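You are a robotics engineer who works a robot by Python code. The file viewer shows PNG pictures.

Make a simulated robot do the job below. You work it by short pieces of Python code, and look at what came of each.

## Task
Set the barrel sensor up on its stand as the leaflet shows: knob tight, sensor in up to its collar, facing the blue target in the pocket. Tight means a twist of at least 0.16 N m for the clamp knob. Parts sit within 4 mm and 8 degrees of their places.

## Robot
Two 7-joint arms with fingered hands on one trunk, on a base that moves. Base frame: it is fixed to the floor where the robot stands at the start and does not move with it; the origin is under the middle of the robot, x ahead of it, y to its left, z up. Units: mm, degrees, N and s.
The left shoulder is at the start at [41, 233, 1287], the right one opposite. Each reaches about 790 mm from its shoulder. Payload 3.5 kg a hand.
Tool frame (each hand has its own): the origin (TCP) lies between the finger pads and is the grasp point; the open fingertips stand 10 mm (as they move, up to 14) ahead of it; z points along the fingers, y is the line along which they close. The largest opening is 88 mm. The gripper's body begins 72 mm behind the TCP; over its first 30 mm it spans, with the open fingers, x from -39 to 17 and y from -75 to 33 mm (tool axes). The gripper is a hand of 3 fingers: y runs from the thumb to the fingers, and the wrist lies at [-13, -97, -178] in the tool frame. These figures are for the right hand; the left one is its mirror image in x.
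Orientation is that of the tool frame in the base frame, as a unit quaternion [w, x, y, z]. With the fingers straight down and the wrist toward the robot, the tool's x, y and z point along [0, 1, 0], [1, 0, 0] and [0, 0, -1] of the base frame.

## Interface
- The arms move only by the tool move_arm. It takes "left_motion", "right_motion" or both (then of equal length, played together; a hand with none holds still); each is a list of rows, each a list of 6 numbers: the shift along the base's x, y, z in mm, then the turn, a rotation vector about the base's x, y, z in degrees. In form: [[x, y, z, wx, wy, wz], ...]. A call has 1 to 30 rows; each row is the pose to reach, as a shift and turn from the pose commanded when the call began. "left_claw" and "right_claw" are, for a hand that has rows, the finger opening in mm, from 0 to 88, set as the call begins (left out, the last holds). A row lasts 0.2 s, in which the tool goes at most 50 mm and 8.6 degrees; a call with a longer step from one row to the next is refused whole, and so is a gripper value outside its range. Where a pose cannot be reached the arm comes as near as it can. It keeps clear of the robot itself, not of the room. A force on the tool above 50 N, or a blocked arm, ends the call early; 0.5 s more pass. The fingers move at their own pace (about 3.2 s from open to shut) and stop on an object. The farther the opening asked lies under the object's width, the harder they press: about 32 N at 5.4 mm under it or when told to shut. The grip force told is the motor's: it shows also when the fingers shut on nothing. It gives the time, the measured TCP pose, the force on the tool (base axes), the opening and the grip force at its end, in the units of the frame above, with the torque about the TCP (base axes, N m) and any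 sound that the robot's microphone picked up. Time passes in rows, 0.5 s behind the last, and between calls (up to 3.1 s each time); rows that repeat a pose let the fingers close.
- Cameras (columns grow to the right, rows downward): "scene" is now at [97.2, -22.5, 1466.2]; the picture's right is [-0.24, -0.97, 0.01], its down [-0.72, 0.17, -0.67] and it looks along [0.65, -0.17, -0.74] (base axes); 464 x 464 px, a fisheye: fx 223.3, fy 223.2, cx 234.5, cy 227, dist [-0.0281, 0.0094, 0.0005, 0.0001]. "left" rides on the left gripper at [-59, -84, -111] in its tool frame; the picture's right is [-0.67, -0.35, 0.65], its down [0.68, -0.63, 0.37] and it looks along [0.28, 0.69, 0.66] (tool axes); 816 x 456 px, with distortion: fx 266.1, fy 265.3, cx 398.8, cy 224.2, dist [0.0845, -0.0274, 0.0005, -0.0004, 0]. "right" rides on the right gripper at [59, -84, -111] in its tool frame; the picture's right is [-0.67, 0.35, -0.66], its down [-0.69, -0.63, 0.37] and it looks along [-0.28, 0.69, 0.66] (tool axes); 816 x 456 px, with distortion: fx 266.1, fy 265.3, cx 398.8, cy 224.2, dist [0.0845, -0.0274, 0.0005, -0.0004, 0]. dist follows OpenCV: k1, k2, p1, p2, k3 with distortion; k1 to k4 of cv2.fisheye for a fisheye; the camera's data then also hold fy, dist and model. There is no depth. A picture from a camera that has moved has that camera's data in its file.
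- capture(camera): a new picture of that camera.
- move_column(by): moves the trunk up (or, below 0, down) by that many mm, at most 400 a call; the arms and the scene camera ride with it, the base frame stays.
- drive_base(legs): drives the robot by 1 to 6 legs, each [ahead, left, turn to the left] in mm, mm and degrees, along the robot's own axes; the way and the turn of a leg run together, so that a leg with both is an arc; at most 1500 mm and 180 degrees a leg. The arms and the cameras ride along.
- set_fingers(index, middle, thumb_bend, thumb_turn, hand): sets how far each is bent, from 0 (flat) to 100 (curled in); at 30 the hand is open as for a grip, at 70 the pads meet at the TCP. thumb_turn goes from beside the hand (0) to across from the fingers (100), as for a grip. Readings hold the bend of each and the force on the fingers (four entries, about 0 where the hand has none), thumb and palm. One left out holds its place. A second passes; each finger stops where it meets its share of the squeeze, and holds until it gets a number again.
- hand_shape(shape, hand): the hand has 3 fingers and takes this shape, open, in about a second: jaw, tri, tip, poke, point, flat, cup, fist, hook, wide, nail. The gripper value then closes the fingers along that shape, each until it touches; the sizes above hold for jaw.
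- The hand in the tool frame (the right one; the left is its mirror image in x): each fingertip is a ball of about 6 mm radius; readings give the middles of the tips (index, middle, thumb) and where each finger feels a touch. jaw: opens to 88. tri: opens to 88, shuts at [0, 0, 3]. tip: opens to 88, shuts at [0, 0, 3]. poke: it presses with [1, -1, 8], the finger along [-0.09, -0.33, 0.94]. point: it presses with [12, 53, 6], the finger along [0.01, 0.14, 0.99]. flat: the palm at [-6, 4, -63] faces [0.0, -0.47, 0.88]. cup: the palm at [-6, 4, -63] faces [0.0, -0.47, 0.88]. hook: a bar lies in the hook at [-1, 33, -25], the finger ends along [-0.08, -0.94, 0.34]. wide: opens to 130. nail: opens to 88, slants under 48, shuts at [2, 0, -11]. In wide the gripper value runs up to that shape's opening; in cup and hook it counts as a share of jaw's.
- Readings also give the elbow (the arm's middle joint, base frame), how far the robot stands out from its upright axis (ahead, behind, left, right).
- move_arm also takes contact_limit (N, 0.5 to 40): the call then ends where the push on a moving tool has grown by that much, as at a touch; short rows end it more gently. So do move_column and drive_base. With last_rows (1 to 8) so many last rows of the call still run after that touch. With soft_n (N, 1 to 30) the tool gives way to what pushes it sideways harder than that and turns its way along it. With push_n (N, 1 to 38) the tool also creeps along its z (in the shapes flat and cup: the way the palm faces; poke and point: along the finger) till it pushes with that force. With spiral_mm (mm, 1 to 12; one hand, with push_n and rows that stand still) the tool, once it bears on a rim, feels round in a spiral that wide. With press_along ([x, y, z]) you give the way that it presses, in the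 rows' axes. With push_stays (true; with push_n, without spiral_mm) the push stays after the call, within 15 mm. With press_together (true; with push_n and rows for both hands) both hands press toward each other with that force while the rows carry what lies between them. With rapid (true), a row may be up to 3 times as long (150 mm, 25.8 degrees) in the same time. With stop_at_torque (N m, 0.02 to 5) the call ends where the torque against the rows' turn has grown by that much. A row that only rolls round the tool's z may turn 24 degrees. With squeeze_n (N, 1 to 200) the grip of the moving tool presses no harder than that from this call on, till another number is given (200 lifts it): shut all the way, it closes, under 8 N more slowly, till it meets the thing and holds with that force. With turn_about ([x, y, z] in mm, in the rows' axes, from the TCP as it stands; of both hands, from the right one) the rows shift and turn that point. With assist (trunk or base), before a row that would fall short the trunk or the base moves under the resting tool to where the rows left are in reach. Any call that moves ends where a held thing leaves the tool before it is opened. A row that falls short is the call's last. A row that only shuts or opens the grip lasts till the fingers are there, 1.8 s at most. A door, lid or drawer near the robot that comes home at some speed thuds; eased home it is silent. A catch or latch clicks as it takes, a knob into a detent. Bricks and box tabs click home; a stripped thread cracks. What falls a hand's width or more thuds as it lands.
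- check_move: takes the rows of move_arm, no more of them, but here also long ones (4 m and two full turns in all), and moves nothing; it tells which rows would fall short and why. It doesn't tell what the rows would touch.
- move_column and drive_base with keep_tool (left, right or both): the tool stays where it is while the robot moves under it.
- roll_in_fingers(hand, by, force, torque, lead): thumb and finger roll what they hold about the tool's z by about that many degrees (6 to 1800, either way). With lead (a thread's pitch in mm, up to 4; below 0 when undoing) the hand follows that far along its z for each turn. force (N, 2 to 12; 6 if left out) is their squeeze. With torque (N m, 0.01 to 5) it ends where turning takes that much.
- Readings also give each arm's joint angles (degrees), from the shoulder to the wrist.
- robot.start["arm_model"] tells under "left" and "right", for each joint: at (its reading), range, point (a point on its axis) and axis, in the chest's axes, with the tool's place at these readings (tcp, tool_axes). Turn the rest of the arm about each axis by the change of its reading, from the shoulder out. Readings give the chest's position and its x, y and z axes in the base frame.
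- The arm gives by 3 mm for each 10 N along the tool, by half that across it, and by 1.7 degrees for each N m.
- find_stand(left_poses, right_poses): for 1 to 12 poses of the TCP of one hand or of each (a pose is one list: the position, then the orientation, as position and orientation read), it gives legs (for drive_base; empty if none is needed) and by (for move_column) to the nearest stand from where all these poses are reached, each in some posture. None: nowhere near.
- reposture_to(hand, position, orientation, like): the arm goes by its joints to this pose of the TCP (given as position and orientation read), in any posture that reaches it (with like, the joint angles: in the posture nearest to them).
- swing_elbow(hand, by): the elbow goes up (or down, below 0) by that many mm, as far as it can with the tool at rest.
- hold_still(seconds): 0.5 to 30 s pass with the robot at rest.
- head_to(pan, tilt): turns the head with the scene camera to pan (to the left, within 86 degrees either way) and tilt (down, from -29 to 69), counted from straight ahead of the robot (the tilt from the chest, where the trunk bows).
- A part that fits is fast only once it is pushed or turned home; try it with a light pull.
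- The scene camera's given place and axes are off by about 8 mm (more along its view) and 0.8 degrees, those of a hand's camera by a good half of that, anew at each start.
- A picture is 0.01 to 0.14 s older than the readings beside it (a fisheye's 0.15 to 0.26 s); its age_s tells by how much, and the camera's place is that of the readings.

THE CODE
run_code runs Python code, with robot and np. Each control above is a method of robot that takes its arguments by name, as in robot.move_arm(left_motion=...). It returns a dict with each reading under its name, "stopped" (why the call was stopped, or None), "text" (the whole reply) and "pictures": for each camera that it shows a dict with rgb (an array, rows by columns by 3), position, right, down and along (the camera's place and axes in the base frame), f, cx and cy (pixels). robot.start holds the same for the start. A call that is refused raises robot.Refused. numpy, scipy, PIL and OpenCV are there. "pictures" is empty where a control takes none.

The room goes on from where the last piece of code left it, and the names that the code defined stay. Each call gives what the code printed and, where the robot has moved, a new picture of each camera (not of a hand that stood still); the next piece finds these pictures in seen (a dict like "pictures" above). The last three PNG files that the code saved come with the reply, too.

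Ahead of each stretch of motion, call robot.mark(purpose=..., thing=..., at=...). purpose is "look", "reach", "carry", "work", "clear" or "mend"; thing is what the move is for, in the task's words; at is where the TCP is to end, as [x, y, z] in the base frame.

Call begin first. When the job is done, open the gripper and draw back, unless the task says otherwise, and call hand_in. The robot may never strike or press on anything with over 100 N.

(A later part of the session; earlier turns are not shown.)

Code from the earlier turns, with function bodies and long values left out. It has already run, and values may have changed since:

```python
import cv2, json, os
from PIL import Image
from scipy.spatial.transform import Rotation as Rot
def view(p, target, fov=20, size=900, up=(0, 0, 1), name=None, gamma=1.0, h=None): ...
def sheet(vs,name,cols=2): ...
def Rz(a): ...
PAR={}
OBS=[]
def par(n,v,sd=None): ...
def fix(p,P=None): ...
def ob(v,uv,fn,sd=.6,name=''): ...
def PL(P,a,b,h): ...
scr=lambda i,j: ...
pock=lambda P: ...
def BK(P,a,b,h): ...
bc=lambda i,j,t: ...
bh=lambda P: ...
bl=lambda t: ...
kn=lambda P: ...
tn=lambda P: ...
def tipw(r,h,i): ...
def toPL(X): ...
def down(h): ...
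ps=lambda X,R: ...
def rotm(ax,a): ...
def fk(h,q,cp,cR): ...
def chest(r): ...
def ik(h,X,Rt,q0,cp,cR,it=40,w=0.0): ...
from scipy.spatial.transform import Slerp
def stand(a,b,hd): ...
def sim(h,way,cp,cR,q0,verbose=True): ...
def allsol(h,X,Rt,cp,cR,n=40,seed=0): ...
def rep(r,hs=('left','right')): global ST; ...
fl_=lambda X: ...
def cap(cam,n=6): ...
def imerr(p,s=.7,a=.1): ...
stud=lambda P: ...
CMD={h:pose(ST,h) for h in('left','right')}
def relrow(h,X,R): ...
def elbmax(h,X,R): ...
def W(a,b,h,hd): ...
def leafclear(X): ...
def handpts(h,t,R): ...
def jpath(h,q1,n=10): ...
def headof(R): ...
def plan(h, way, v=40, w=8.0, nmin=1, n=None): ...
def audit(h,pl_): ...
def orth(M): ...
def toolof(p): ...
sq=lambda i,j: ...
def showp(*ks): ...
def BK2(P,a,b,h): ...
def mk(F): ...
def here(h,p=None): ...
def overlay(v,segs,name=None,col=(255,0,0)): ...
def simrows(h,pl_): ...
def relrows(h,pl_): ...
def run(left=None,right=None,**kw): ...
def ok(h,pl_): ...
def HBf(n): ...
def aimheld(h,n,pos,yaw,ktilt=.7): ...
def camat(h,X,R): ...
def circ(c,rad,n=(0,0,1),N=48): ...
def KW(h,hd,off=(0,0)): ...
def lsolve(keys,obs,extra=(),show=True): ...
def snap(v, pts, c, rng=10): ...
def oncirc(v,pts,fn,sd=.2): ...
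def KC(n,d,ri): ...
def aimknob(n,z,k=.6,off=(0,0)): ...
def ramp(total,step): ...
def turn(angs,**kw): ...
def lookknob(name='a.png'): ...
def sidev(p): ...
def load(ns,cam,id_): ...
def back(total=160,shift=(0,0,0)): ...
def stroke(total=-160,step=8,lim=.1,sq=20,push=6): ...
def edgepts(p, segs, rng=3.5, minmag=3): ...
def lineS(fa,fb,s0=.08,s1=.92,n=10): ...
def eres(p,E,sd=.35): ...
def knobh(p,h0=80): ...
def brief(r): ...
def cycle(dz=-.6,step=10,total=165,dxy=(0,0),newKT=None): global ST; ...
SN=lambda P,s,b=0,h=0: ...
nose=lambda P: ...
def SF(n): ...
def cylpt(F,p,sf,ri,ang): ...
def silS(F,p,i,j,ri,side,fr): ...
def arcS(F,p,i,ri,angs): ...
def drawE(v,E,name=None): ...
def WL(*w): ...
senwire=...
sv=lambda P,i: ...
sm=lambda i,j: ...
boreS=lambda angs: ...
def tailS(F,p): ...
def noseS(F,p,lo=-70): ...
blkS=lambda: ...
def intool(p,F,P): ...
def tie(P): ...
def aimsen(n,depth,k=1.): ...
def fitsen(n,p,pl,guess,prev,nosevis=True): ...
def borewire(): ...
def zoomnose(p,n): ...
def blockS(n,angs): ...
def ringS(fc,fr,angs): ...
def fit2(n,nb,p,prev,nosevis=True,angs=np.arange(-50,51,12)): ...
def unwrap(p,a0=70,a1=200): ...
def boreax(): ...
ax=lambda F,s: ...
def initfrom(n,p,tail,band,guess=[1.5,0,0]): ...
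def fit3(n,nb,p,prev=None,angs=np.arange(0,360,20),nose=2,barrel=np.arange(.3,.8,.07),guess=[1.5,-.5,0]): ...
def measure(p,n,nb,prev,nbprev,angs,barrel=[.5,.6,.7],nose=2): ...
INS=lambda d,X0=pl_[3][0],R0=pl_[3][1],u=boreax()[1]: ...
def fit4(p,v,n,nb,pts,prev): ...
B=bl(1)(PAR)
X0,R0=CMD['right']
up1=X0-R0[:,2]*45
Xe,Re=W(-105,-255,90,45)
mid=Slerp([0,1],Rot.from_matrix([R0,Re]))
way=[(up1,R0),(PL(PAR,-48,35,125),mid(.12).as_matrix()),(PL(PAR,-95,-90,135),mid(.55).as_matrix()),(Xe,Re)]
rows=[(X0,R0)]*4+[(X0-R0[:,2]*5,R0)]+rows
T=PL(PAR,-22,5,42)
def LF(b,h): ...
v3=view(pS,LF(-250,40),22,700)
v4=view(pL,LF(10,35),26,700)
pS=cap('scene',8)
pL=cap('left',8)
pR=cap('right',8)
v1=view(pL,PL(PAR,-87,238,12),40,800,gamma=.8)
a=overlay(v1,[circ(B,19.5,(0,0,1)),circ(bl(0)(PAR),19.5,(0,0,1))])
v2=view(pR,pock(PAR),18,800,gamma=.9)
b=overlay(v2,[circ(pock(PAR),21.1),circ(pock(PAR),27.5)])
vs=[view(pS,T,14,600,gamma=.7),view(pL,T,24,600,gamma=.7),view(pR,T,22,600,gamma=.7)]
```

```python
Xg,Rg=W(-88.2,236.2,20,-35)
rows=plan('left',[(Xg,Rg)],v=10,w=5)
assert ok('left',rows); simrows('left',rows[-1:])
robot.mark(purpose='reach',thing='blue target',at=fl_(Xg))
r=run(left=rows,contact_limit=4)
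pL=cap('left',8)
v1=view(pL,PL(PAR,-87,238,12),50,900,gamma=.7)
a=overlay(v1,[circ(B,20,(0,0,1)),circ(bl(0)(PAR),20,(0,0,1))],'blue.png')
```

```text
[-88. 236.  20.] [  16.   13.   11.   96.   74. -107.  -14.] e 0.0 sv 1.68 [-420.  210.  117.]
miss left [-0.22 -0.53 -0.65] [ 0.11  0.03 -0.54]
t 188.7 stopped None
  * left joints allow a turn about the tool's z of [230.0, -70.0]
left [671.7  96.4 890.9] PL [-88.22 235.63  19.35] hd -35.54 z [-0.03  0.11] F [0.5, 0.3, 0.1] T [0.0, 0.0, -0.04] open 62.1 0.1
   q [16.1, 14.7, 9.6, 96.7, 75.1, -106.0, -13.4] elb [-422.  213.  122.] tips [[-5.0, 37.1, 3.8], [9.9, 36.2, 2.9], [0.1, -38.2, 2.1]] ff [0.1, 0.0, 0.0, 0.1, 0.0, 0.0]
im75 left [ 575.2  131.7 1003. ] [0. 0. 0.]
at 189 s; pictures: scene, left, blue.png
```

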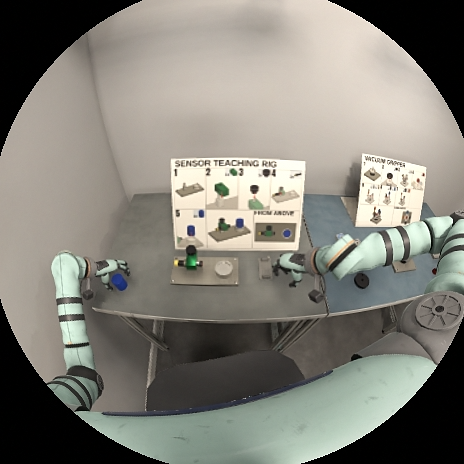

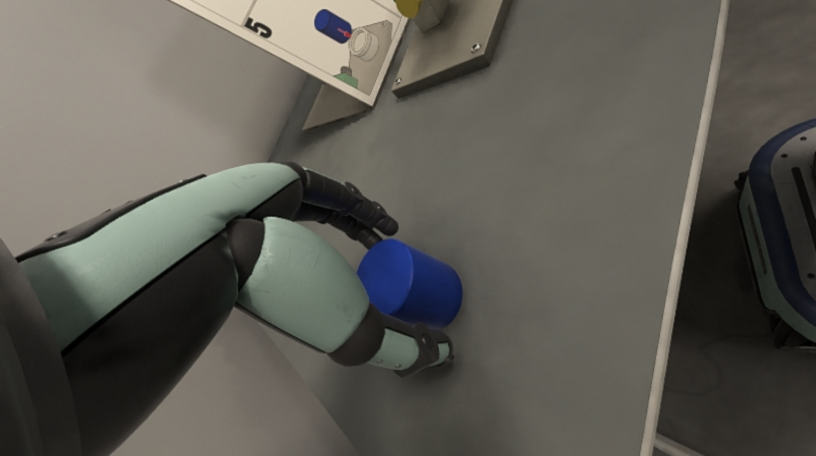

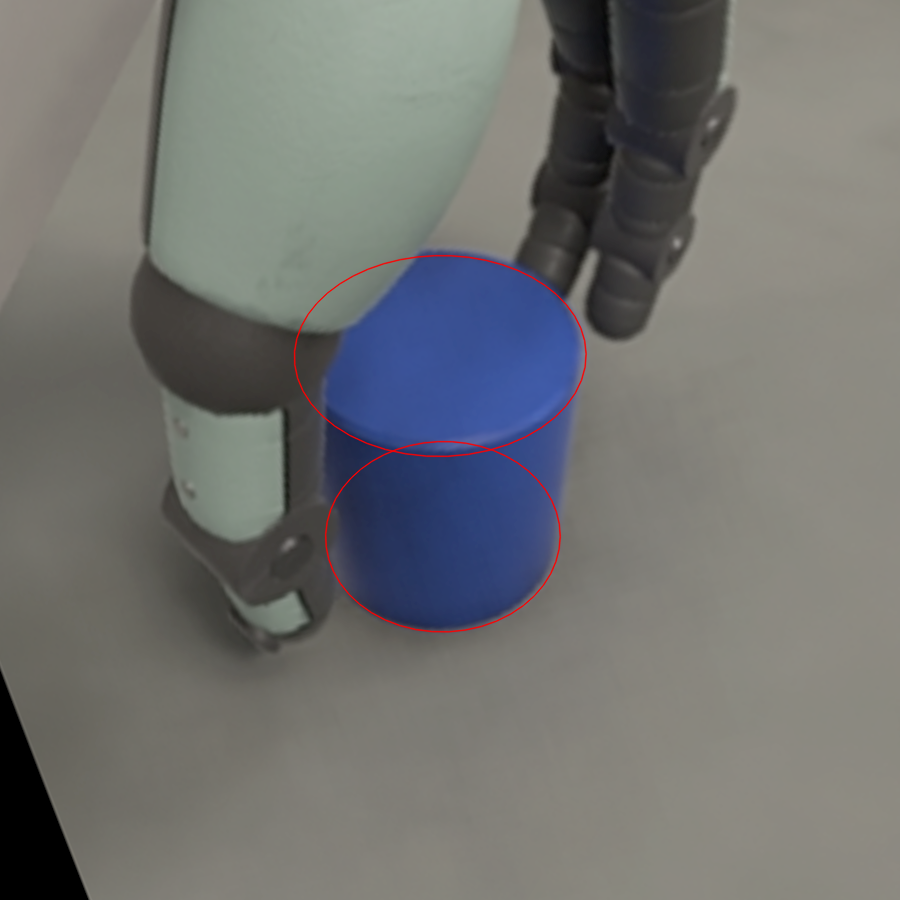

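```python
pL0=pL
robot.mark(purpose='reach',thing='blue target',at=fl_(Xg))
r=run(left=[CMD['left']]*2,left_claw=0,squeeze_n=14)
print(r['text'][:900])
pL=cap('left',8)
v1=view(pL,PL(PAR,-87,238,12),50,900,gamma=.7)
a=overlay(v1,[circ(B,20,(0,0,1)),circ(bl(0)(PAR),20,(0,0,1))],'blue.png')
```

```text
miss left [-0.12 -0.53 -0.45] [ 0.11  0.03 -0.43]
t 191.0 stopped None
  * left_mean force [-0.15, -0.12, 0.06]
  * left_touch [[-4.3, 14.7, 3.0], [9.4, 17.3, 4.1], [0.5, -22.1, 3.3]]
  * right_mean force [0.04, -0.01, -0.12]
  * left joints allow a turn about the tool's z of [230.0, -70.0]
left [671.8  96.4 891.1] PL [-88.13 235.66  19.55] hd -35.43 z [-0.03  0.11] F [-0.2, 1.5, -0.5] T [0.0, -0.01, 0.0] open 31.3 9.8
   q [16.1, 14.7, 9.6, 96.8, 75.0, -106.0, -13.4] elb [-422.  213.  122.] tips [[-5.1, 19.0, 2.9], [8.7, 21.2, 3.2], [-1.0, -26.0, 3.1]] ff [5.0, 3.3, 0.0, 0.0, 8.8, 0.0]
t: 191.0
left_position: [671.8, 96.4, 891.1]
left_orientation: [-0.001, 0.956, 0.295, 0.0]
left_force: [-0.2, 1.5, -0.5]
left_mean force: [-0.15, -0.12, 0.06]
left_torque: [0.0, -0.01, 0.0]
left_opening: 31.3
left_grip_force: 9.8
left_shape: jaw
left_bend: [58.0, 56.0, 54.0, 100.0]
left_finger forces: [5.0, 3.3, 0.0, 0.0, 8.8, 0.0]
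left_fingertips: [[-5.1, 19.0, 2.9], [8.7, 21.2, 3.2], [-1.0, -26.0, 3.1]]
left_touch: [[-4.3, 14.7, 3.0], [9.4, 17.3, 4.1], [0.5, -22.1, 3.3]]
left_joint angles: [16.1, 14.7, 9.6, 96.8, 75.0, -106.0, -13.4]
left_elbow: [351.2, 190.7, 993.6]
right_position: [485.8, -356.0, 960.1]
right_orientation: [0.0, 0.54, 0.841, -0.002]
right_force: [0.0, 0.3, -0.8]
right_mean force: [0.04, -0.01, -0.12]
right_torque: [0.01, 0.03, 0.02]
right_opening: 35.9
right_grip_force: 0.1
right_shape: tip
right_bend: [53.0, 93.0, 54.0, 100.0]
right_finger forces: [0.1, 0.0, 0.0, 0.0
im76 left [ 575.2  131.7 1003.1] [0. 0. 0.]
at 191 s; pictures: scene, left, blue.png
```

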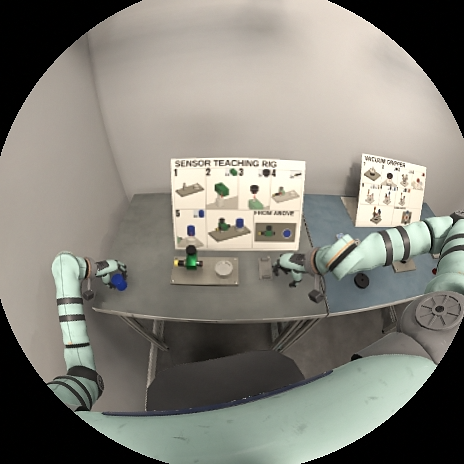

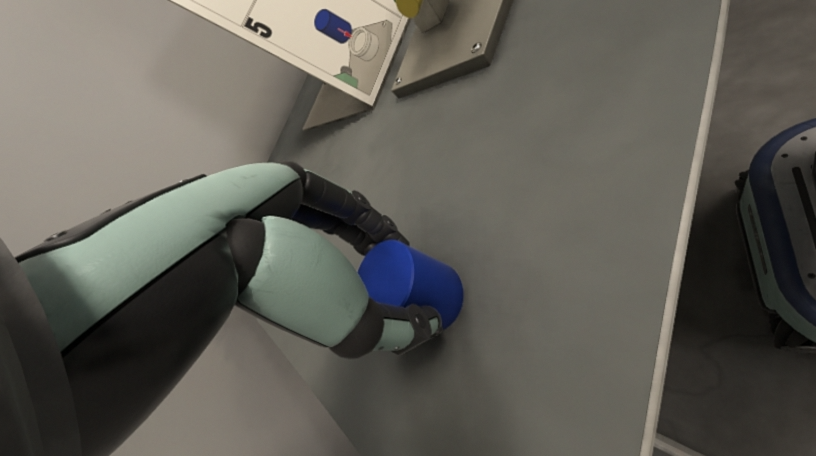

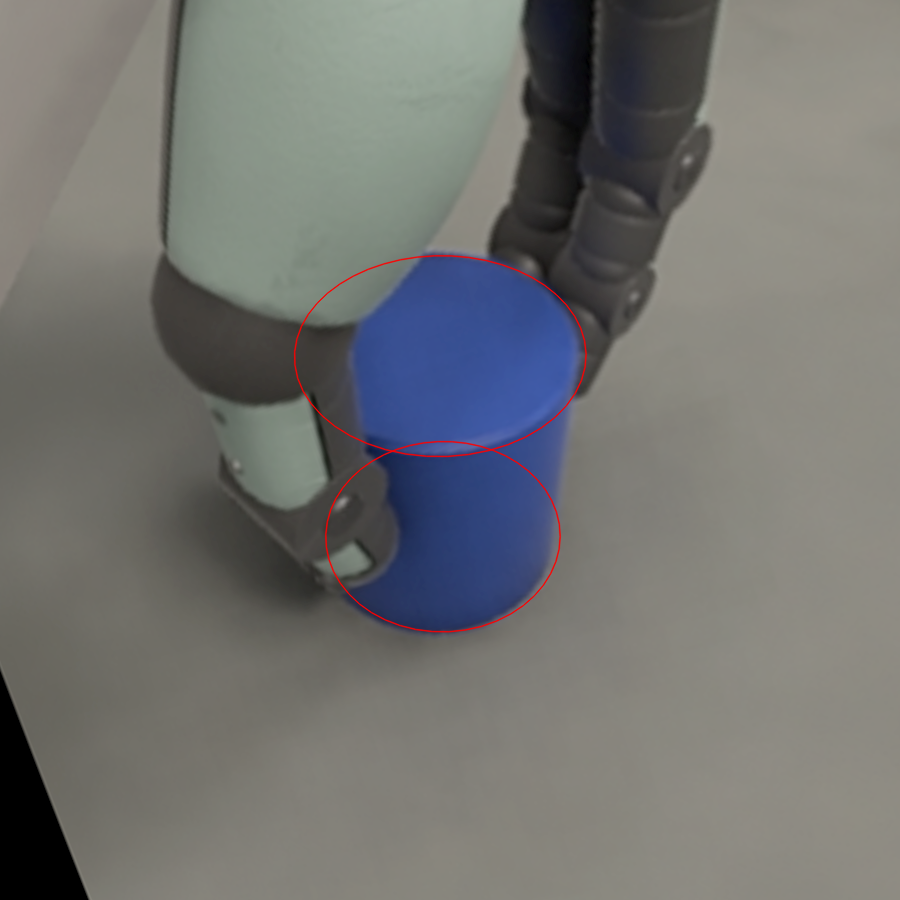

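```python
def CY(n):
    # cylinder: params a,b,h of bottom centre (plate), tilt a, tilt b (deg)
    def F(P):
        q=P[n]; o=PL(P,*q[:3]); d=Rz(P['pl'][2])@np.array([np.tan(np.radians(q[3])),np.tan(np.radians(q[4])),1.]); return o,d/np.linalg.norm(d)
    return F
par('cy',[19.8,42.5],[1.5,3])
def cyl_S(F,p,top=(),bot=(),sides=()):
    c=fix(p)['position']
    def pt(P,g,s,dr=0):
        o,d=F(P); w=c-o; w=w-d*(w@d); L=np.linalg.norm(w); w/=L; u=np.cross(d,w)  # u: picture right
        if isinstance(g,str): g=np.degrees(np.arccos(P['cy'][0]/L))*(1 if g=='r' else -1)
        g=np.radians(g); return o+d*s*P['cy'][1]+(P['cy'][0]+dr)*(np.cos(g)*w+np.sin(g)*u)
    S=[]
    for g in top: S.append((lambda P,g=g:pt(P,g,.993,-.3),lambda P,g=g:pt(P,g+1,.993,-.3)))
    for g in bot: S.append((lambda P,g=g:pt(P,g,0.007,-.3),lambda P,g=g:pt(P,g+1,0.007,-.3)))
    for g,ss in sides:
        for s in ss: S.append((lambda P,g=g,s=s:pt(P,g,s),lambda P,g=g,s=s:pt(P,g,s+.01)))
    return S
def blueim(p):
    q=dict(p); im=p['rgb'].astype(float); m=np.clip((im[...,2]-im[...,0])*2+40,0,255); q['rgb']=np.dstack([255*(m/255)**(1/.6)]*3); return q
pH=vs[1]['src']; print(pH['id'])
par('cy0',[-87.2,237.6,-10.46,0,0],[5,5,.3,.01,.01]); par('cy1',[-87.2,237.6,-10.46,0,0],[5,5,.3,.5,.5])
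imerr(pH,.7,.1); imerr(pL0,.5,.08); pL['id']=pL0['id']; pL1=pL
for rng in (3,2):
    E1=edgepts(pH,cyl_S(CY('cy0'),pH,np.arange(95,266,10),np.arange(-70,71,10),[('r',np.linspace(.1,.9,6)),('l',np.linspace(.1,.9,6))]),rng,2)
    E2=edgepts(pL0,cyl_S(CY('cy0'),pL0,np.arange(90,180,8),np.arange(-70,71,10),[('r',np.linspace(.1,.9,8))]),rng,2)
    E3=edgepts(pL1,cyl_S(CY('cy1'),pL1,np.arange(90,180,8),np.arange(-45,71,10),[('r',np.linspace(.1,.7,8))]),rng,2)
    lsolve(['cy','cy0','cy1',pH['id'],pL0['id']],[],[eres(pH,E1),eres(pL0,E2),eres(pL1,E3)],rng==2)
C=PL(PAR,-87,238,12)
sheet([drawE(view(pH,C,25,600,gamma=.7),E1),drawE(view(pL0,C,32,600,gamma=.7),E2),drawE(view(pL1,C,32,600,gamma=.7),E3)],'a.png',3)
t,R=toolof(pL1); o,d=CY('cy1')(PAR); print('bottom in tool',R.T@(o-t-PAR[pL1['id']][:3]),R.T@d)
```

```text
im73
cost 36.4 n 136
  cy [19.73 45.1 ] +- [0.09 0.26]
  cy0 [-87.52 238.24 -10.47   0.    -0.  ] +- [0.59 0.45 0.26 0.01 0.01]
  cy1 [-88.2  238.94 -10.52   0.85  -0.45] +- [0.59 0.47 0.26 0.7  0.29]
  im73 [ 0.49 -0.15 -0.53 -0.06 -0.02 -0.  ] +- [0.54 0.49 0.7  0.09 0.09 0.1 ]
  im75 [-0.22  0.08  0.5  -0.03 -0.03 -0.  ] +- [0.46 0.43 0.46 0.08 0.08 0.08]
bottom in tool [ 3.7  -1.91 31.45] [ 0.    0.01 -1.  ]
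at 191 s; pictures: a.png
```

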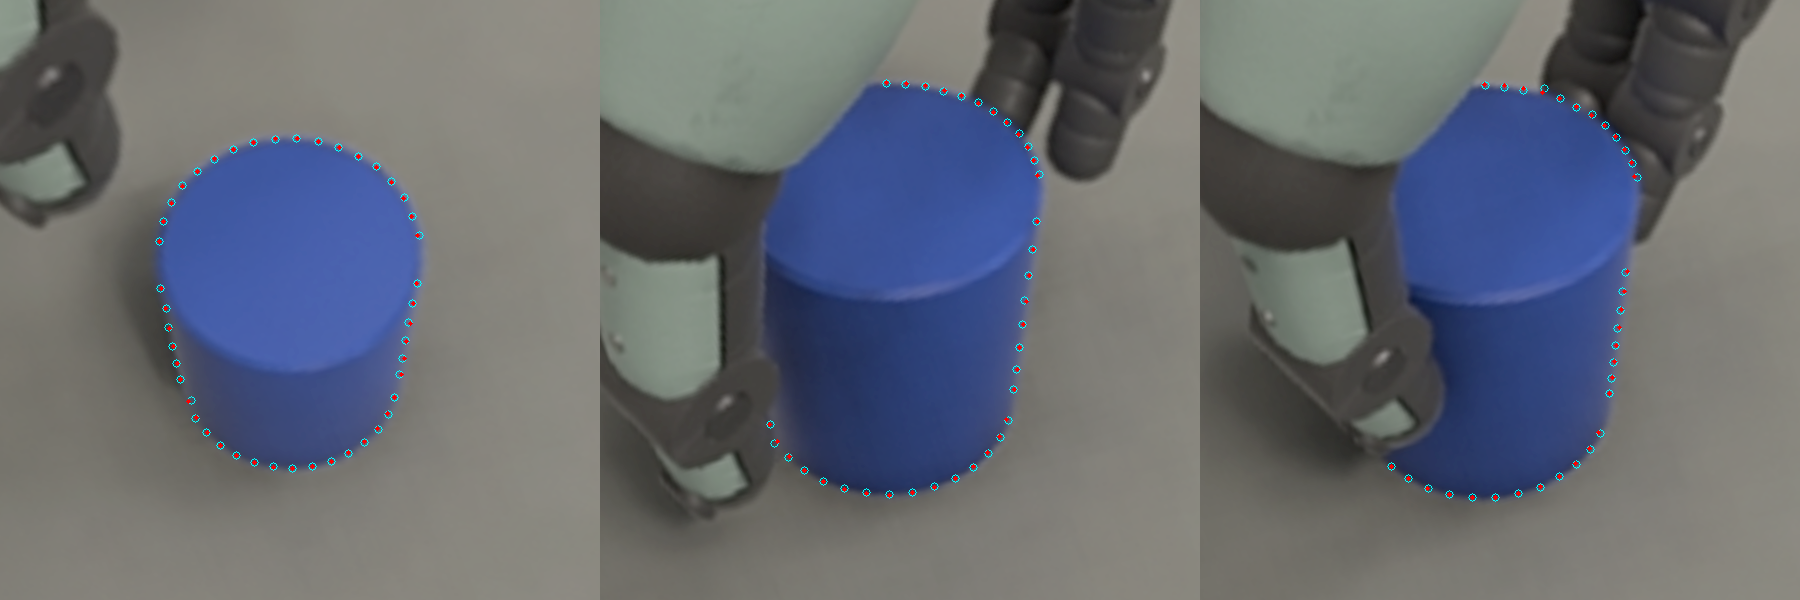

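```python
bt=np.array([3.7,-1.9,31.]); Rg=W(0,0,0,-35)[1]
Xa=pock(PAR)+[0,0,20]-Rg@bt; print(toPL(Xa))
way=[(PL(PAR,-88,232,62),Rg),(PL(PAR,-85,150,118),Rg),(PL(PAR,-72,10,135),Rg),(Xa+PL(PAR,-8,14,38)-PL(PAR,0,0,0),Rg),(Xa,Rg)]
rows=plan('left',way,v=24,w=5)
rows=[(CMD['left'][0]+[0,0,3],Rg)]+rows
print(ok('left',rows)); audit('left',rows); simrows('left',rows)
```

```text
[-27.74 -99.32  74.38]
True
19 rows; leaf 71.0 elbmax [394, 396, 400, 402, 401, 398, 393, 386, 378, 367, 354, 337, 319, 297, 273, 251, 235, 224, 219]
[-88. 236.  23.] [  16.   15.   10.   97.   75. -106.  -13.] e 0.0 sv 1.70 [-422.  217.  119.]
[-88. 236.  33.] [  17.   15.   10.   98.   76. -108.  -11.] e 0.0 sv 1.68 [-420.  220.  120.]
[-88. 233.  55.] [  18.   16.    9.  101.   79. -112.   -6.] e 0.0 sv 1.63 [-416.  226.  124.]
[-88. 226.  75.] [  19.   17.    8.  104.   81. -115.   -1.] e 0.0 sv 1.59 [-411.  230.  127.]
[-87. 206.  93.] [  20.   17.    6.  107.   82. -118.    6.] e 0.0 sv 1.53 [-405.  229.  129.]
[-86. 180. 107.] [  21.   16.    3.  111.   82. -120.   12.] e 0.0 sv 1.47 [-399.  224.  129.]
[-85. 154. 117.] [  22.   15.    0.  113.   81. -122.   17.] e 0.0 sv 1.41 [-392.  216.  129.]
[-84. 130. 122.] [  23.   13.   -3.  115.   79. -122.   20.] e 0.0 sv 1.36 [-386.  206.  128.]
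[-84. 105. 127.] [  23.   11.   -6.  116.   77. -123.   24.] e 0.0 sv 1.32 [-381.  195.  127.]
[-83.  78. 130.] [  24.    9.   -9.  117.   75. -124.   27.] e 0.0 sv 1.28 [-375.  182.  127.]
[-81.  52. 133.] [  25.    6.  -13.  117.   72. -124.   30.] e 0.0 sv 1.26 [-368.  168.  127.]
[-77.  26. 135.] [  26.    4.  -16.  115.   68. -123.   31.] e 0.0 sv 1.27 [-361.  154.  129.]
[-69.   2. 135.] [  28.    2.  -18.  113.   65. -122.   32.] e 0.0 sv 1.31 [-352.  141.  132.]
[-59. -25. 132.] [  30.   -1.  -21.  109.   61. -118.   32.] e 0.0 sv 1.39 [-343.  129.  137.]
[-49. -51. 127.] [  32.   -2.  -24.  105.   57. -114.   32.] e 0.0 sv 1.49 [-334.  119.  142.]
[-40. -74. 119.] [  34.   -3.  -27.  101.   53. -109.   32.] e 0.0 sv 1.58 [-326.  112.  147.]
[-34. -89. 108.] [  35.   -4.  -29.   97.   51. -105.   32.] e 0.0 sv 1.65 [-322.  109.  150.]
[-30. -97.  88.] [ 34.  -3. -31.  93.  48. -99.  30.] e 0.0 sv 1.72 [-323.  111.  150.]
[-28. -99.  74.] [ 34.  -2. -33.  91.  47. -95.  29.] e 0.0 sv 1.75 [-324.  114.  149.]
at 191 s; pictures: scene
```

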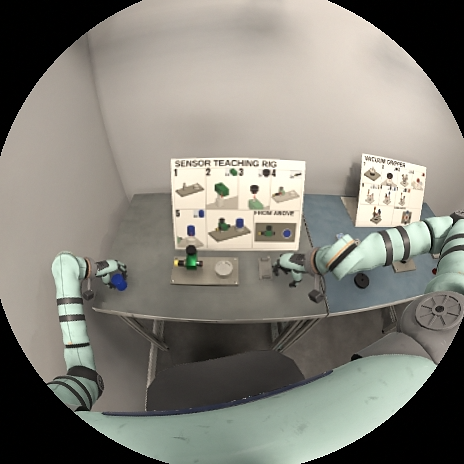

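```python
Xf=Xa-[0,0,26]
robot.mark(purpose='carry',thing='blue target',at=fl_(Xf))
r=run(left=rows+[rows[-1]])
pS=cap('scene',8); pL=cap('left',8); pR=cap('right',8)
C=pock(PAR)+[0,0,15]
vL=view(pL,C,60,900,gamma=.75); vR=view(pR,C+[0,0,10],36,900,gamma=.8)
t,R=toolof(pL); o=t+R@bt
wires=[circ(pock(PAR),21.1),circ(pock(PAR),27.5),circ(o,20),circ(o+[0,0,45],20)]+[[scr(i,j)(PAR)] for i in(0,1) for j in(2,3)]
sheet([vL,vR],'a.png'); sheet([overlay(vL,wires),overlay(vR,wires)],'b.png')
```

```text
miss left [-1.   -0.74 -0.33] [ 0.11  0.03 -0.54]
t 196.1 stopped None
  * left_touch [[-4.0, 16.1, 2.6], [9.5, 17.1, 3.1], [0.0, -21.7, 2.7]]
  * left joints allow a turn about the tool's z of [100.0, -60.0]
left [ 611.4 -239.5  945.6] PL [ -28.42 -100.36   74.05] hd -35.54 z [-0.03  0.11] F [-0.2, -0.2, -0.1] T [-0.01, -0.04, 0.0] open 31.0 14.1
   q [47.8, 13.2, -51.4, 93.1, 57.1, -84.0, 44.6] elb [-276.  185.  199.] tips [[-5.1, 19.0, 2.9], [9.3, 20.7, 3.3], [-1.0, -26.0, 3.1]] ff [6.8, 5.3, 0.1, 0.0, 12.6, 0.1]
im77 scene [ 279.7 -137.6 1465.7] [0. 0. 0.]
im78 left [ 515.1 -204.7 1057. ] [0. 0. 0.]
im79 right [ 385.7 -339.6 1071.6] [0. 0. 0.]
at 196 s; pictures: scene, left, a.png, b.png
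```

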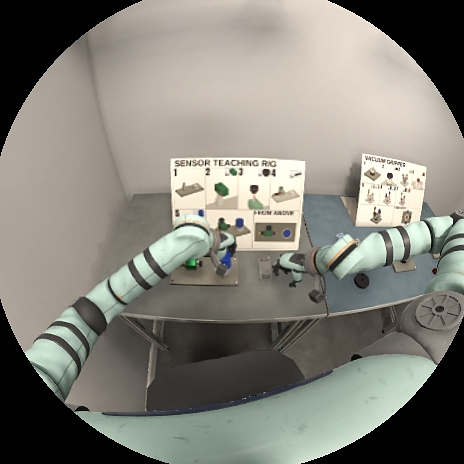

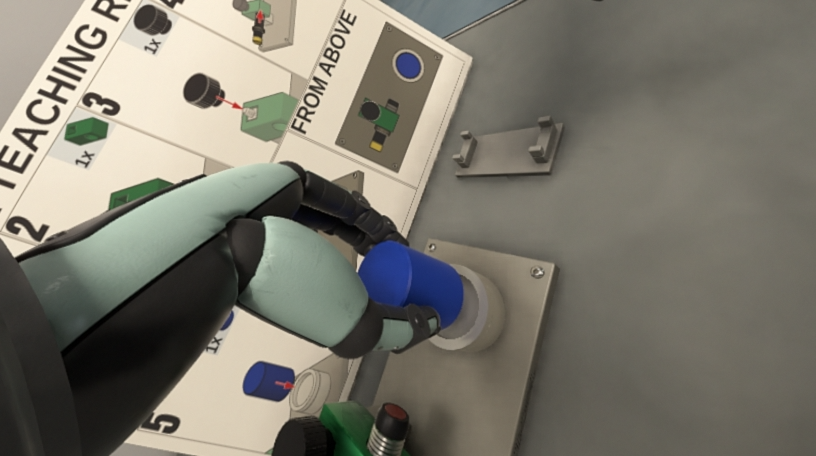

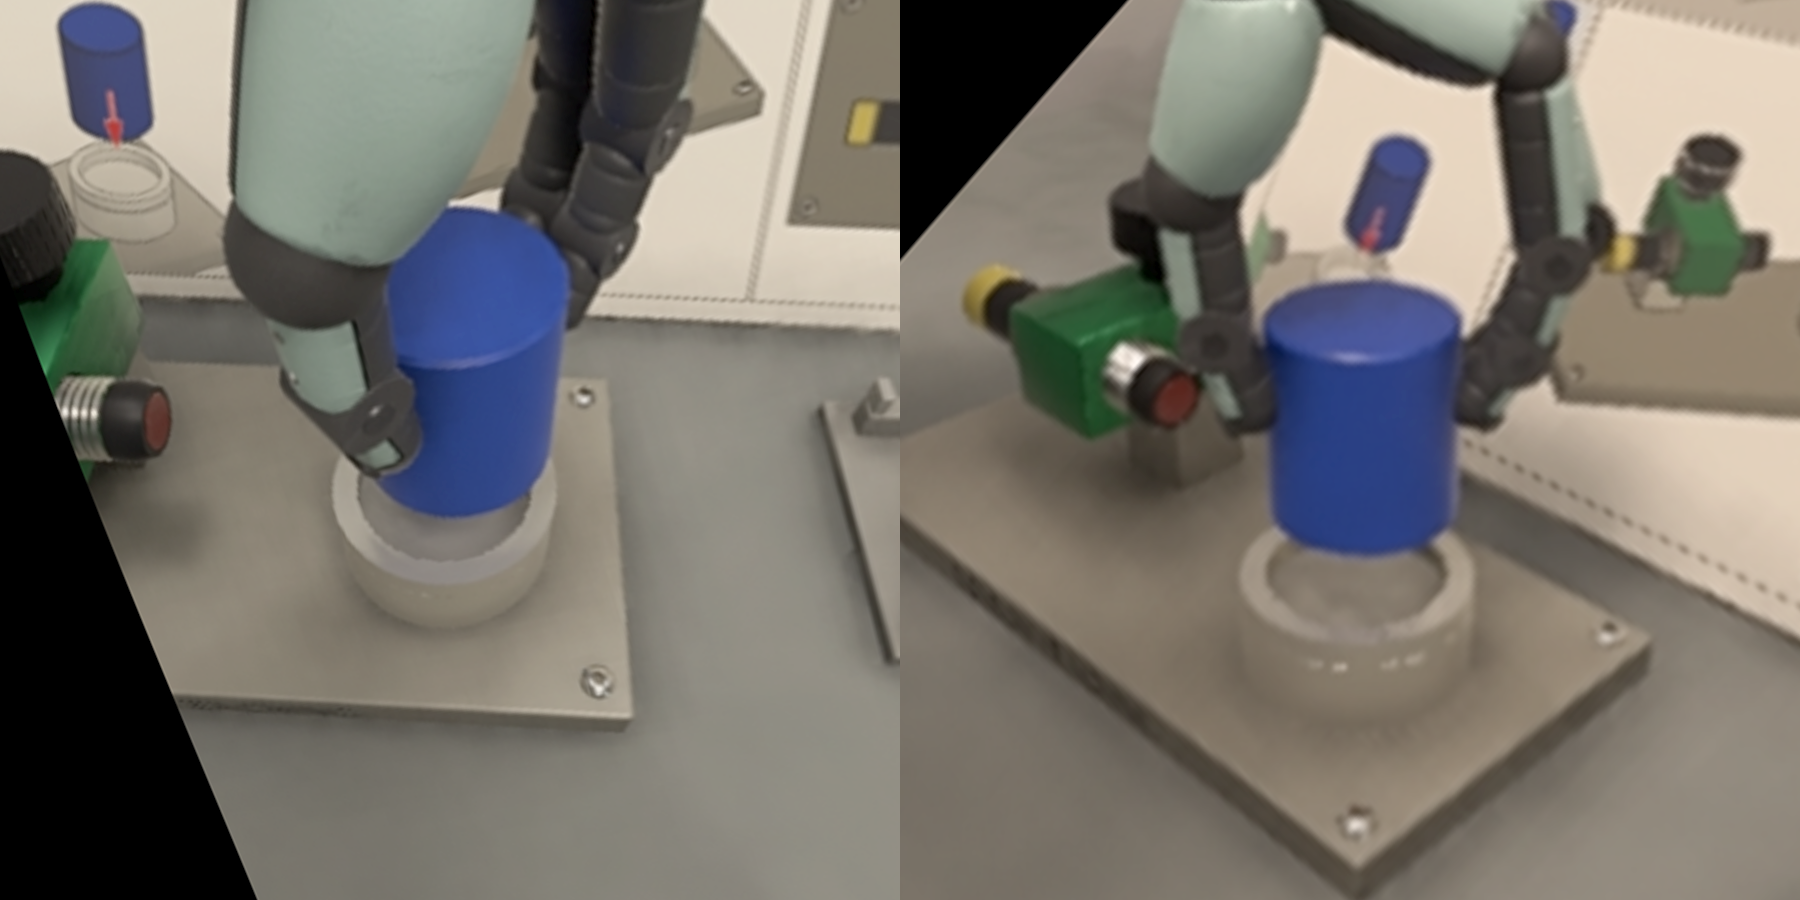

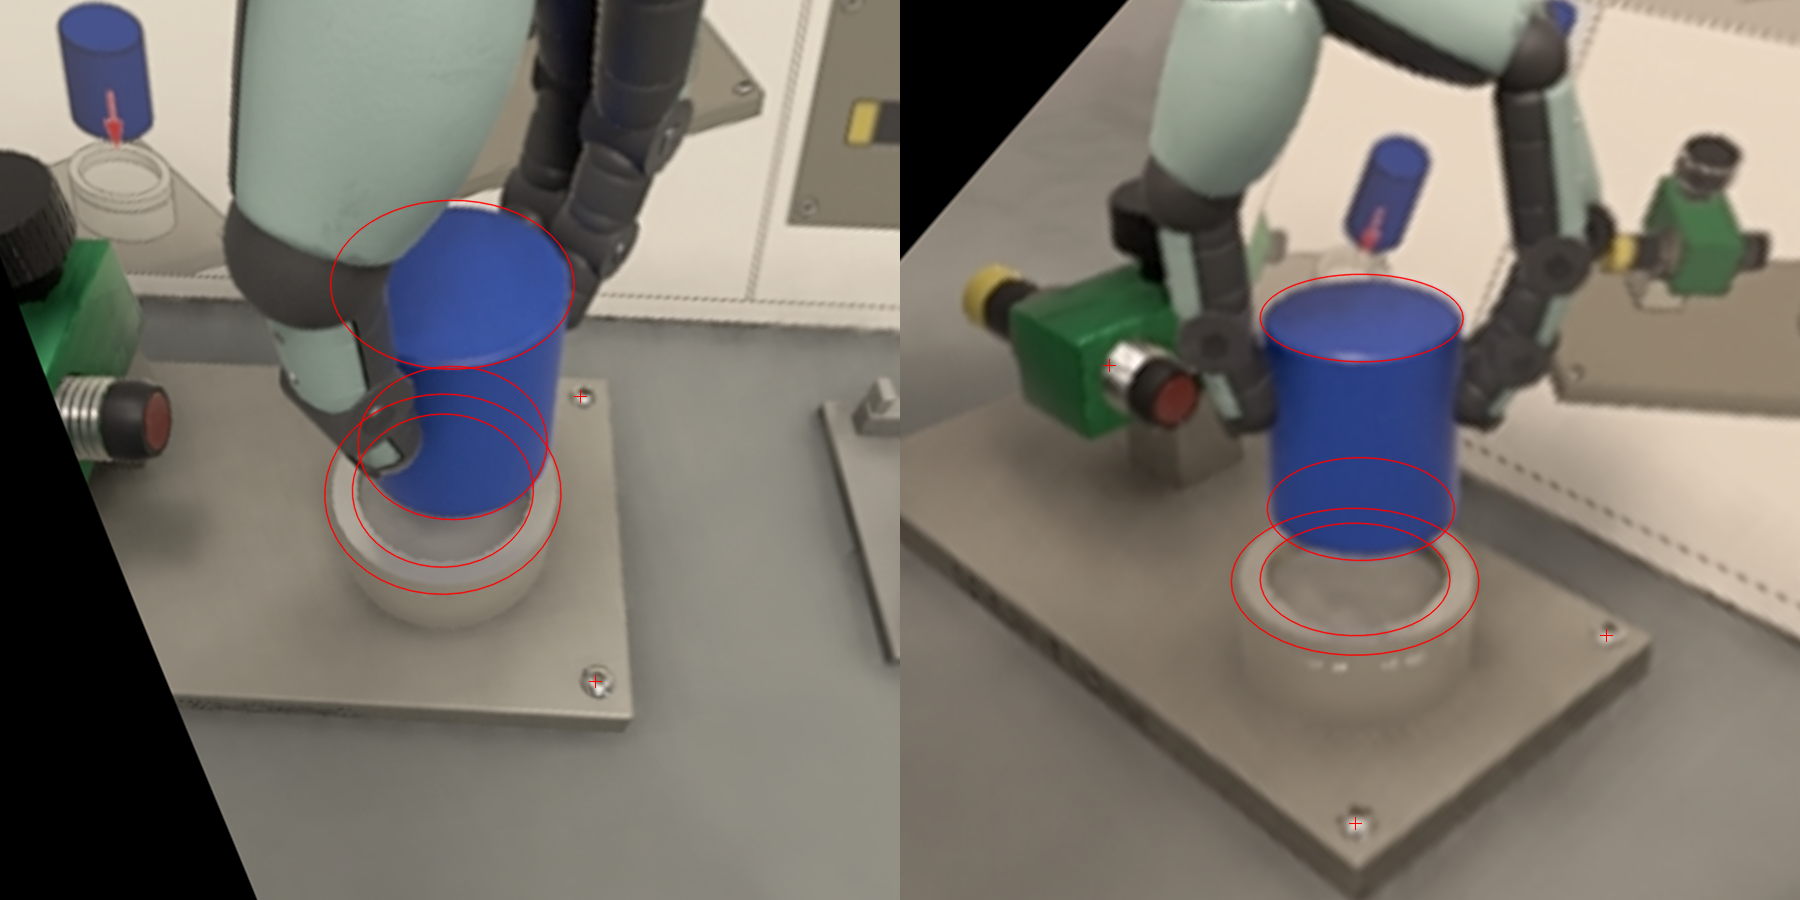

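```python
par('pk2',[-27.2,-95.2,23.4],[3,3,3]); par('pr2',[26,19.9],[2,2])
pk2=lambda P:PL(P,*P['pk2'])
def pk_S(p,outer,inner,foot=()):
    c=toPL(fix(p)['position'])-PAR['pk2']; g0=np.degrees(np.arctan2(c[1],c[0]))
    return ringS(pk2,lambda P:P['pr2'][0],g0+np.array(outer))+ringS(pk2,lambda P:P['pr2'][1],g0+np.array(inner))+ringS(lambda P:PL(P,P['pk2'][0],P['pk2'][1],0),lambda P:P['pr2'][0],g0+np.array(foot))
pE=vs[2]['src']; print(pE['id'])
for p in (pL,pR,pE): imerr(p,1.0,.15)
par('cy2',np.r_[toPL(o),0,0],[4,4,4,3,3])
n3=len(OBS)
ob(vL,(583,397),scr(0,3),.5); ob(vL,(597.5,682),scr(1,3),.5); ob(vR,(1357-900,823),scr(1,3),.5); ob(vR,(1609-900,632),scr(0,3),.5)
O2=OBS[n3:]; del OBS[n3:]
PAR['cy'][0]=19.4
for rng in (2.5,2,1.5):
    EL=edgepts(pL,cyl_S(CY('cy2'),pL,np.arange(155,185,6),np.arange(-45,71,10),[('r',np.linspace(.1,.7,8))])+pk_S(pL,np.arange(-110,101,10),np.arange(-100,71,10),np.arange(-50,51,10)),rng,1.5)
    ER=edgepts(pR,cyl_S(CY('cy2'),pR,np.arange(110,251,10),np.arange(-70,71,10),[('r',np.linspace(.1,.4,4)),('l',np.linspace(.1,.35,4))])+pk_S(pR,np.r_[np.arange(-125,-60,10),np.arange(60,126,10)],np.r_[np.arange(-110,-50,10),np.arange(50,111,10)],np.arange(-50,51,10)),rng,1.5)
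    EE=edgepts(pE,pk_S(pE,np.arange(0,360,15),np.arange(0,360,15)),rng,1.5)
    lsolve(['cy','cy2','pk2','pr2',pL['id'],pR['id'],pE['id']],O2,[eres(pL,EL),eres(pR,ER),eres(pE,EE)],rng==1.5)
sheet([drawE(view(pL,C+[0,0,15],36,800,gamma=.8),EL),drawE(view(pR,C+[0,0,5],22,800,gamma=.8),ER)],'a.png')
print('offset',PAR['cy2'][:3]-PAR['pk2'])
t,R=toolof(pL); o2,d=CY('cy2')(PAR); print('bottom in tool',R.T@(o2-t-PAR[pL['id']][:3]),R.T@d)
```

```text
im74
cost 42.6 n 231
  cy [19.36 45.  ] +- [0.14 0.26]
  cy2 [-28.33 -97.98  42.52   2.58   1.78] +- [0.4  0.3  0.29 0.88 0.4 ]
  pk2 [-26.67 -95.01  23.83] +- [0.28 0.26 0.22]
  pr2 [25.95 20.34] +- [0.09 0.07]
  im78 [ 1.06  0.16 -0.1   0.07  0.25  0.07] +- [0.58 0.49 0.54 0.13 0.18 0.14]
  im79 [-0.13  0.21 -0.36 -0.01  0.02 -0.  ] +- [0.68 0.64 0.72 0.13 0.12 0.13]
  im74 [ 0.1  -0.7   0.93  0.   -0.06 -0.06] +- [0.71 0.71 0.85 0.13 0.12 0.14]
offset [-1.67 -2.98 18.68]
bottom in tool [ 2.01 -2.54 31.73] [ 0.05  0.02 -1.  ]
at 196 s; pictures: a.png
```

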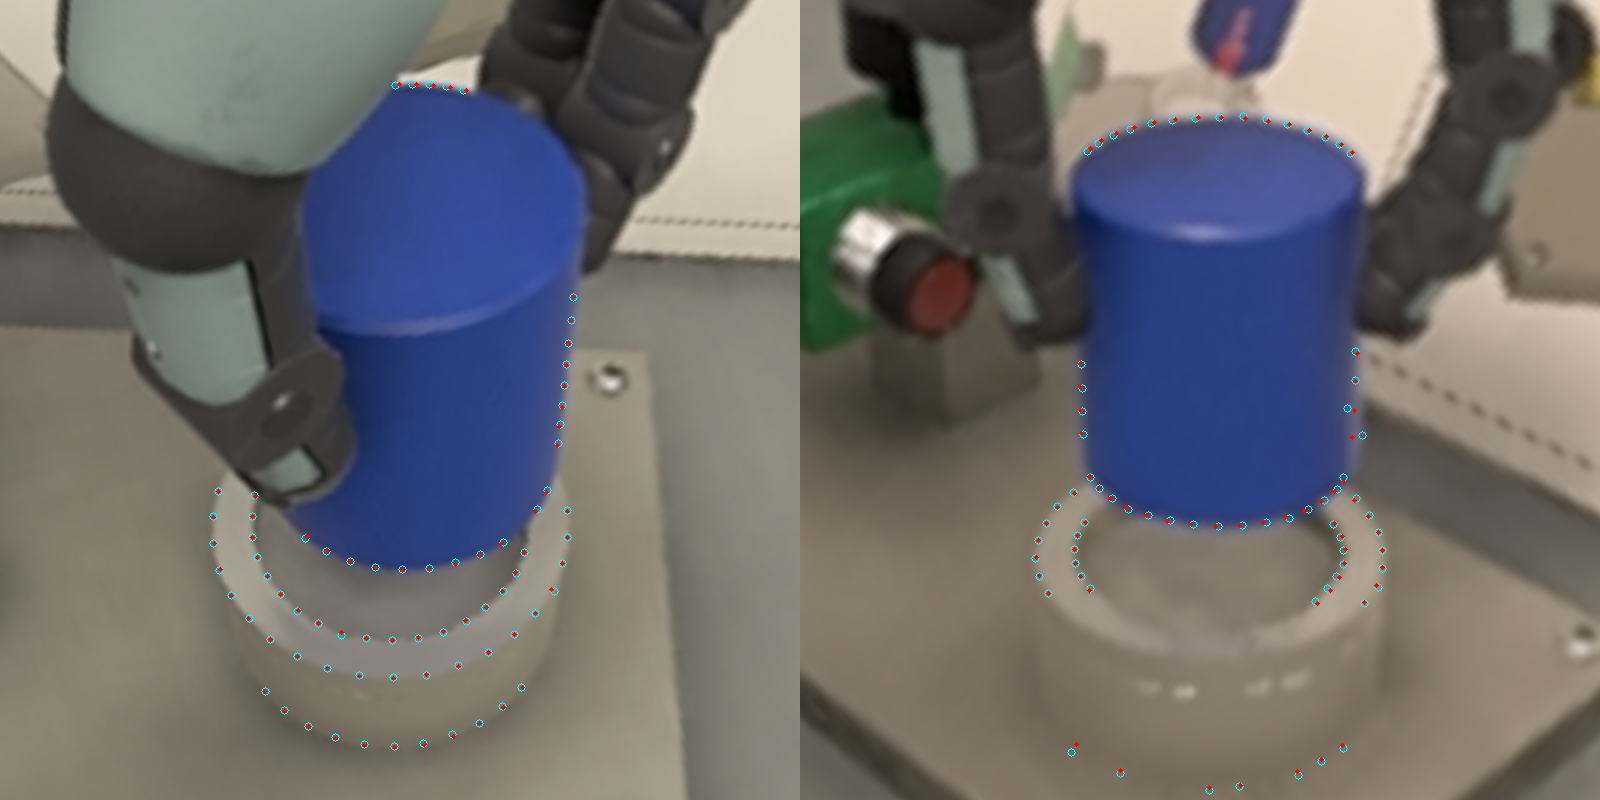

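```python
def crop(p): return cv2.resize(p['rgb'][225:345,345:485],None,fx=6,fy=6,interpolation=cv2.INTER_CUBIC)
a,b=crop(pL1),crop(pL)
def bm(im): im=im.astype(float); return (im[...,2]-im[...,0])/(im[...,2]+im[...,0]+10)
b2=b.copy()
for im,col in((a,(255,0,0)),(b,(0,255,0))):
    cs,_=cv2.findContours((bm(im)>.2).astype(np.uint8),cv2.RETR_EXTERNAL,cv2.CHAIN_APPROX_NONE); cv2.drawContours(b2,cs,-1,col,1)
g=lambda im:(255*(im/255.)**.7).astype(np.uint8)
def hp(im):
    x=im[...,2].astype(float); x=np.log(x+5); return np.clip(128+900*(cv2.GaussianBlur(x,(0,0),3)-cv2.GaussianBlur(x,(0,0),12)),0,255).astype(np.uint8)
sheet([g(a),g(b),b2,np.dstack([hp(a),hp(b),hp(b)])],'a.png')
```

```text
at 196 s; pictures: a.png
```

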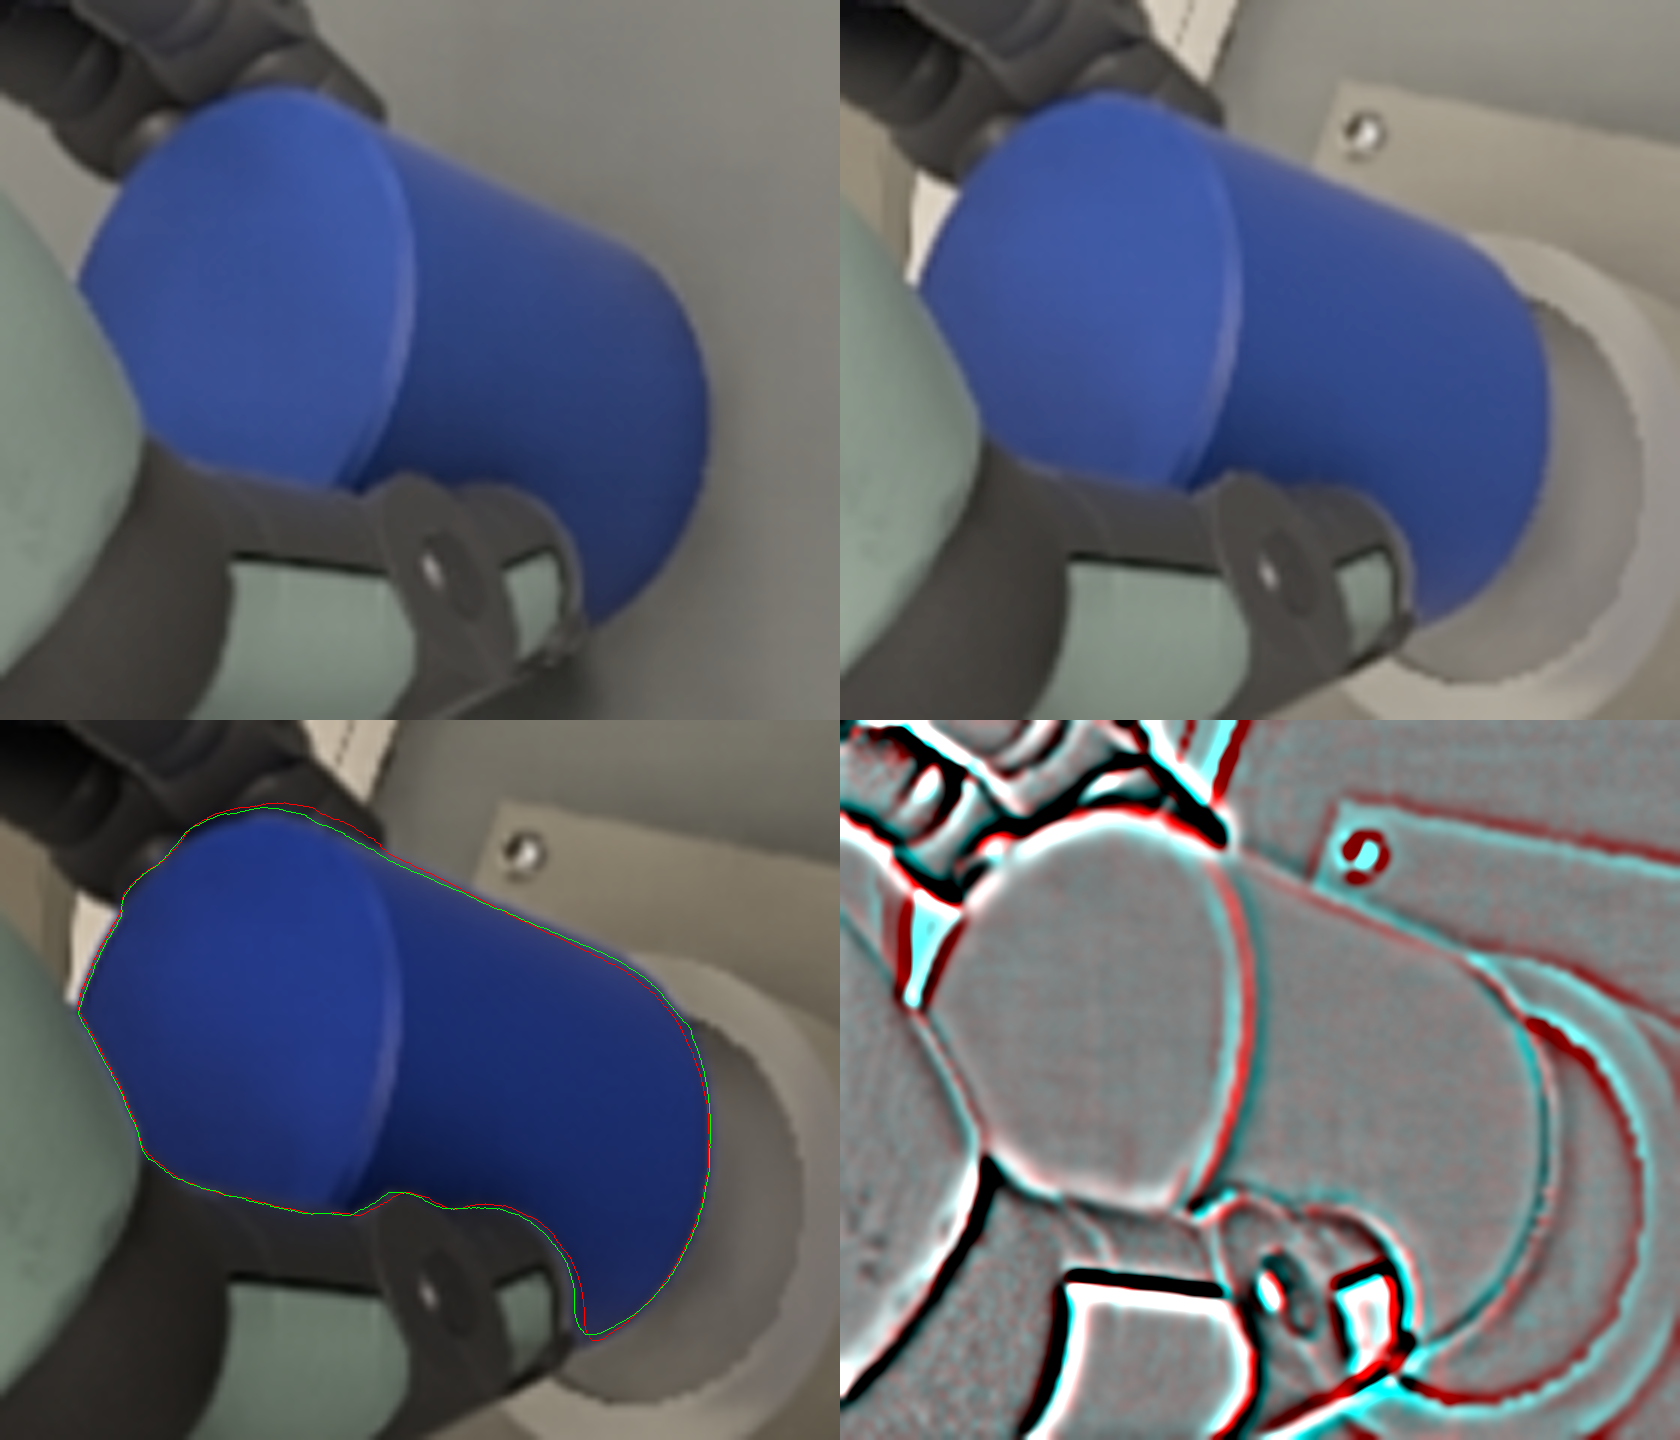

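```python
X0,R0=CMD['left']; o2,d=CY('cy2')(PAR)
Q=Rot.from_rotvec(np.cross(d,[0,0,1])*.9).as_matrix()
bt=np.array([2.0,-2.5,31.7]); b0=X0+R0@bt; dl=pk2(PAR)-o2; print(dl)
R1=Q@R0
def at(dz): return (b0+dl+[0,0,dz]-R1@bt,R1)   # dz: bottom over the rim
rows=plan('left',[at(8)],n=4)+[at(z) for z in (5,3,1.5,0,-1.5,-3,-4.2,-5.4,-6.5,-7.5,-8.5,-9.5,-10.5,-11.5)]
assert ok('left',rows)
print(toPL(at(0)[0]))
robot.mark(purpose='carry',thing='blue target',at=fl_(at(-6)[0]))
r=run(left=rows,contact_limit=3)
print(r['text'][:600])
pL=cap('left',8); pR=cap('right',8)
vL=view(pL,C,50,900,gamma=.75); vR=view(pR,C,28,900,gamma=.8); sheet([vL,vR],'a.png')
```

```text
[  2.6    2.21 -18.68]
[-27.35 -97.23  55.6 ]
aim left [-27.35 -97.23  44.1 ]
Traceback (most recent call last):
  File "code96", line 10, in <module>
    r=run(left=rows,contact_limit=3)
  File "code27", line 19, in run
    if r['stopped'] or 'push_n' in kw or 'soft_n' in kw: print('aim',h,toPL(pl_[-1][0])); CMD[h]=pose(r,h)
                                                                                                 ~~~~^^^^^
  File "code6", line 9, in pose
    def pose(r,h): return np.array(r[h+'_position'],float),Q(r[h+'_orientation'])
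                                                           ~^^^^^^^^^^^^^^^^^^^^^
TypeError: 'numpy.ndarray' object is not callable
at 199 s; pictures: scene, left
```

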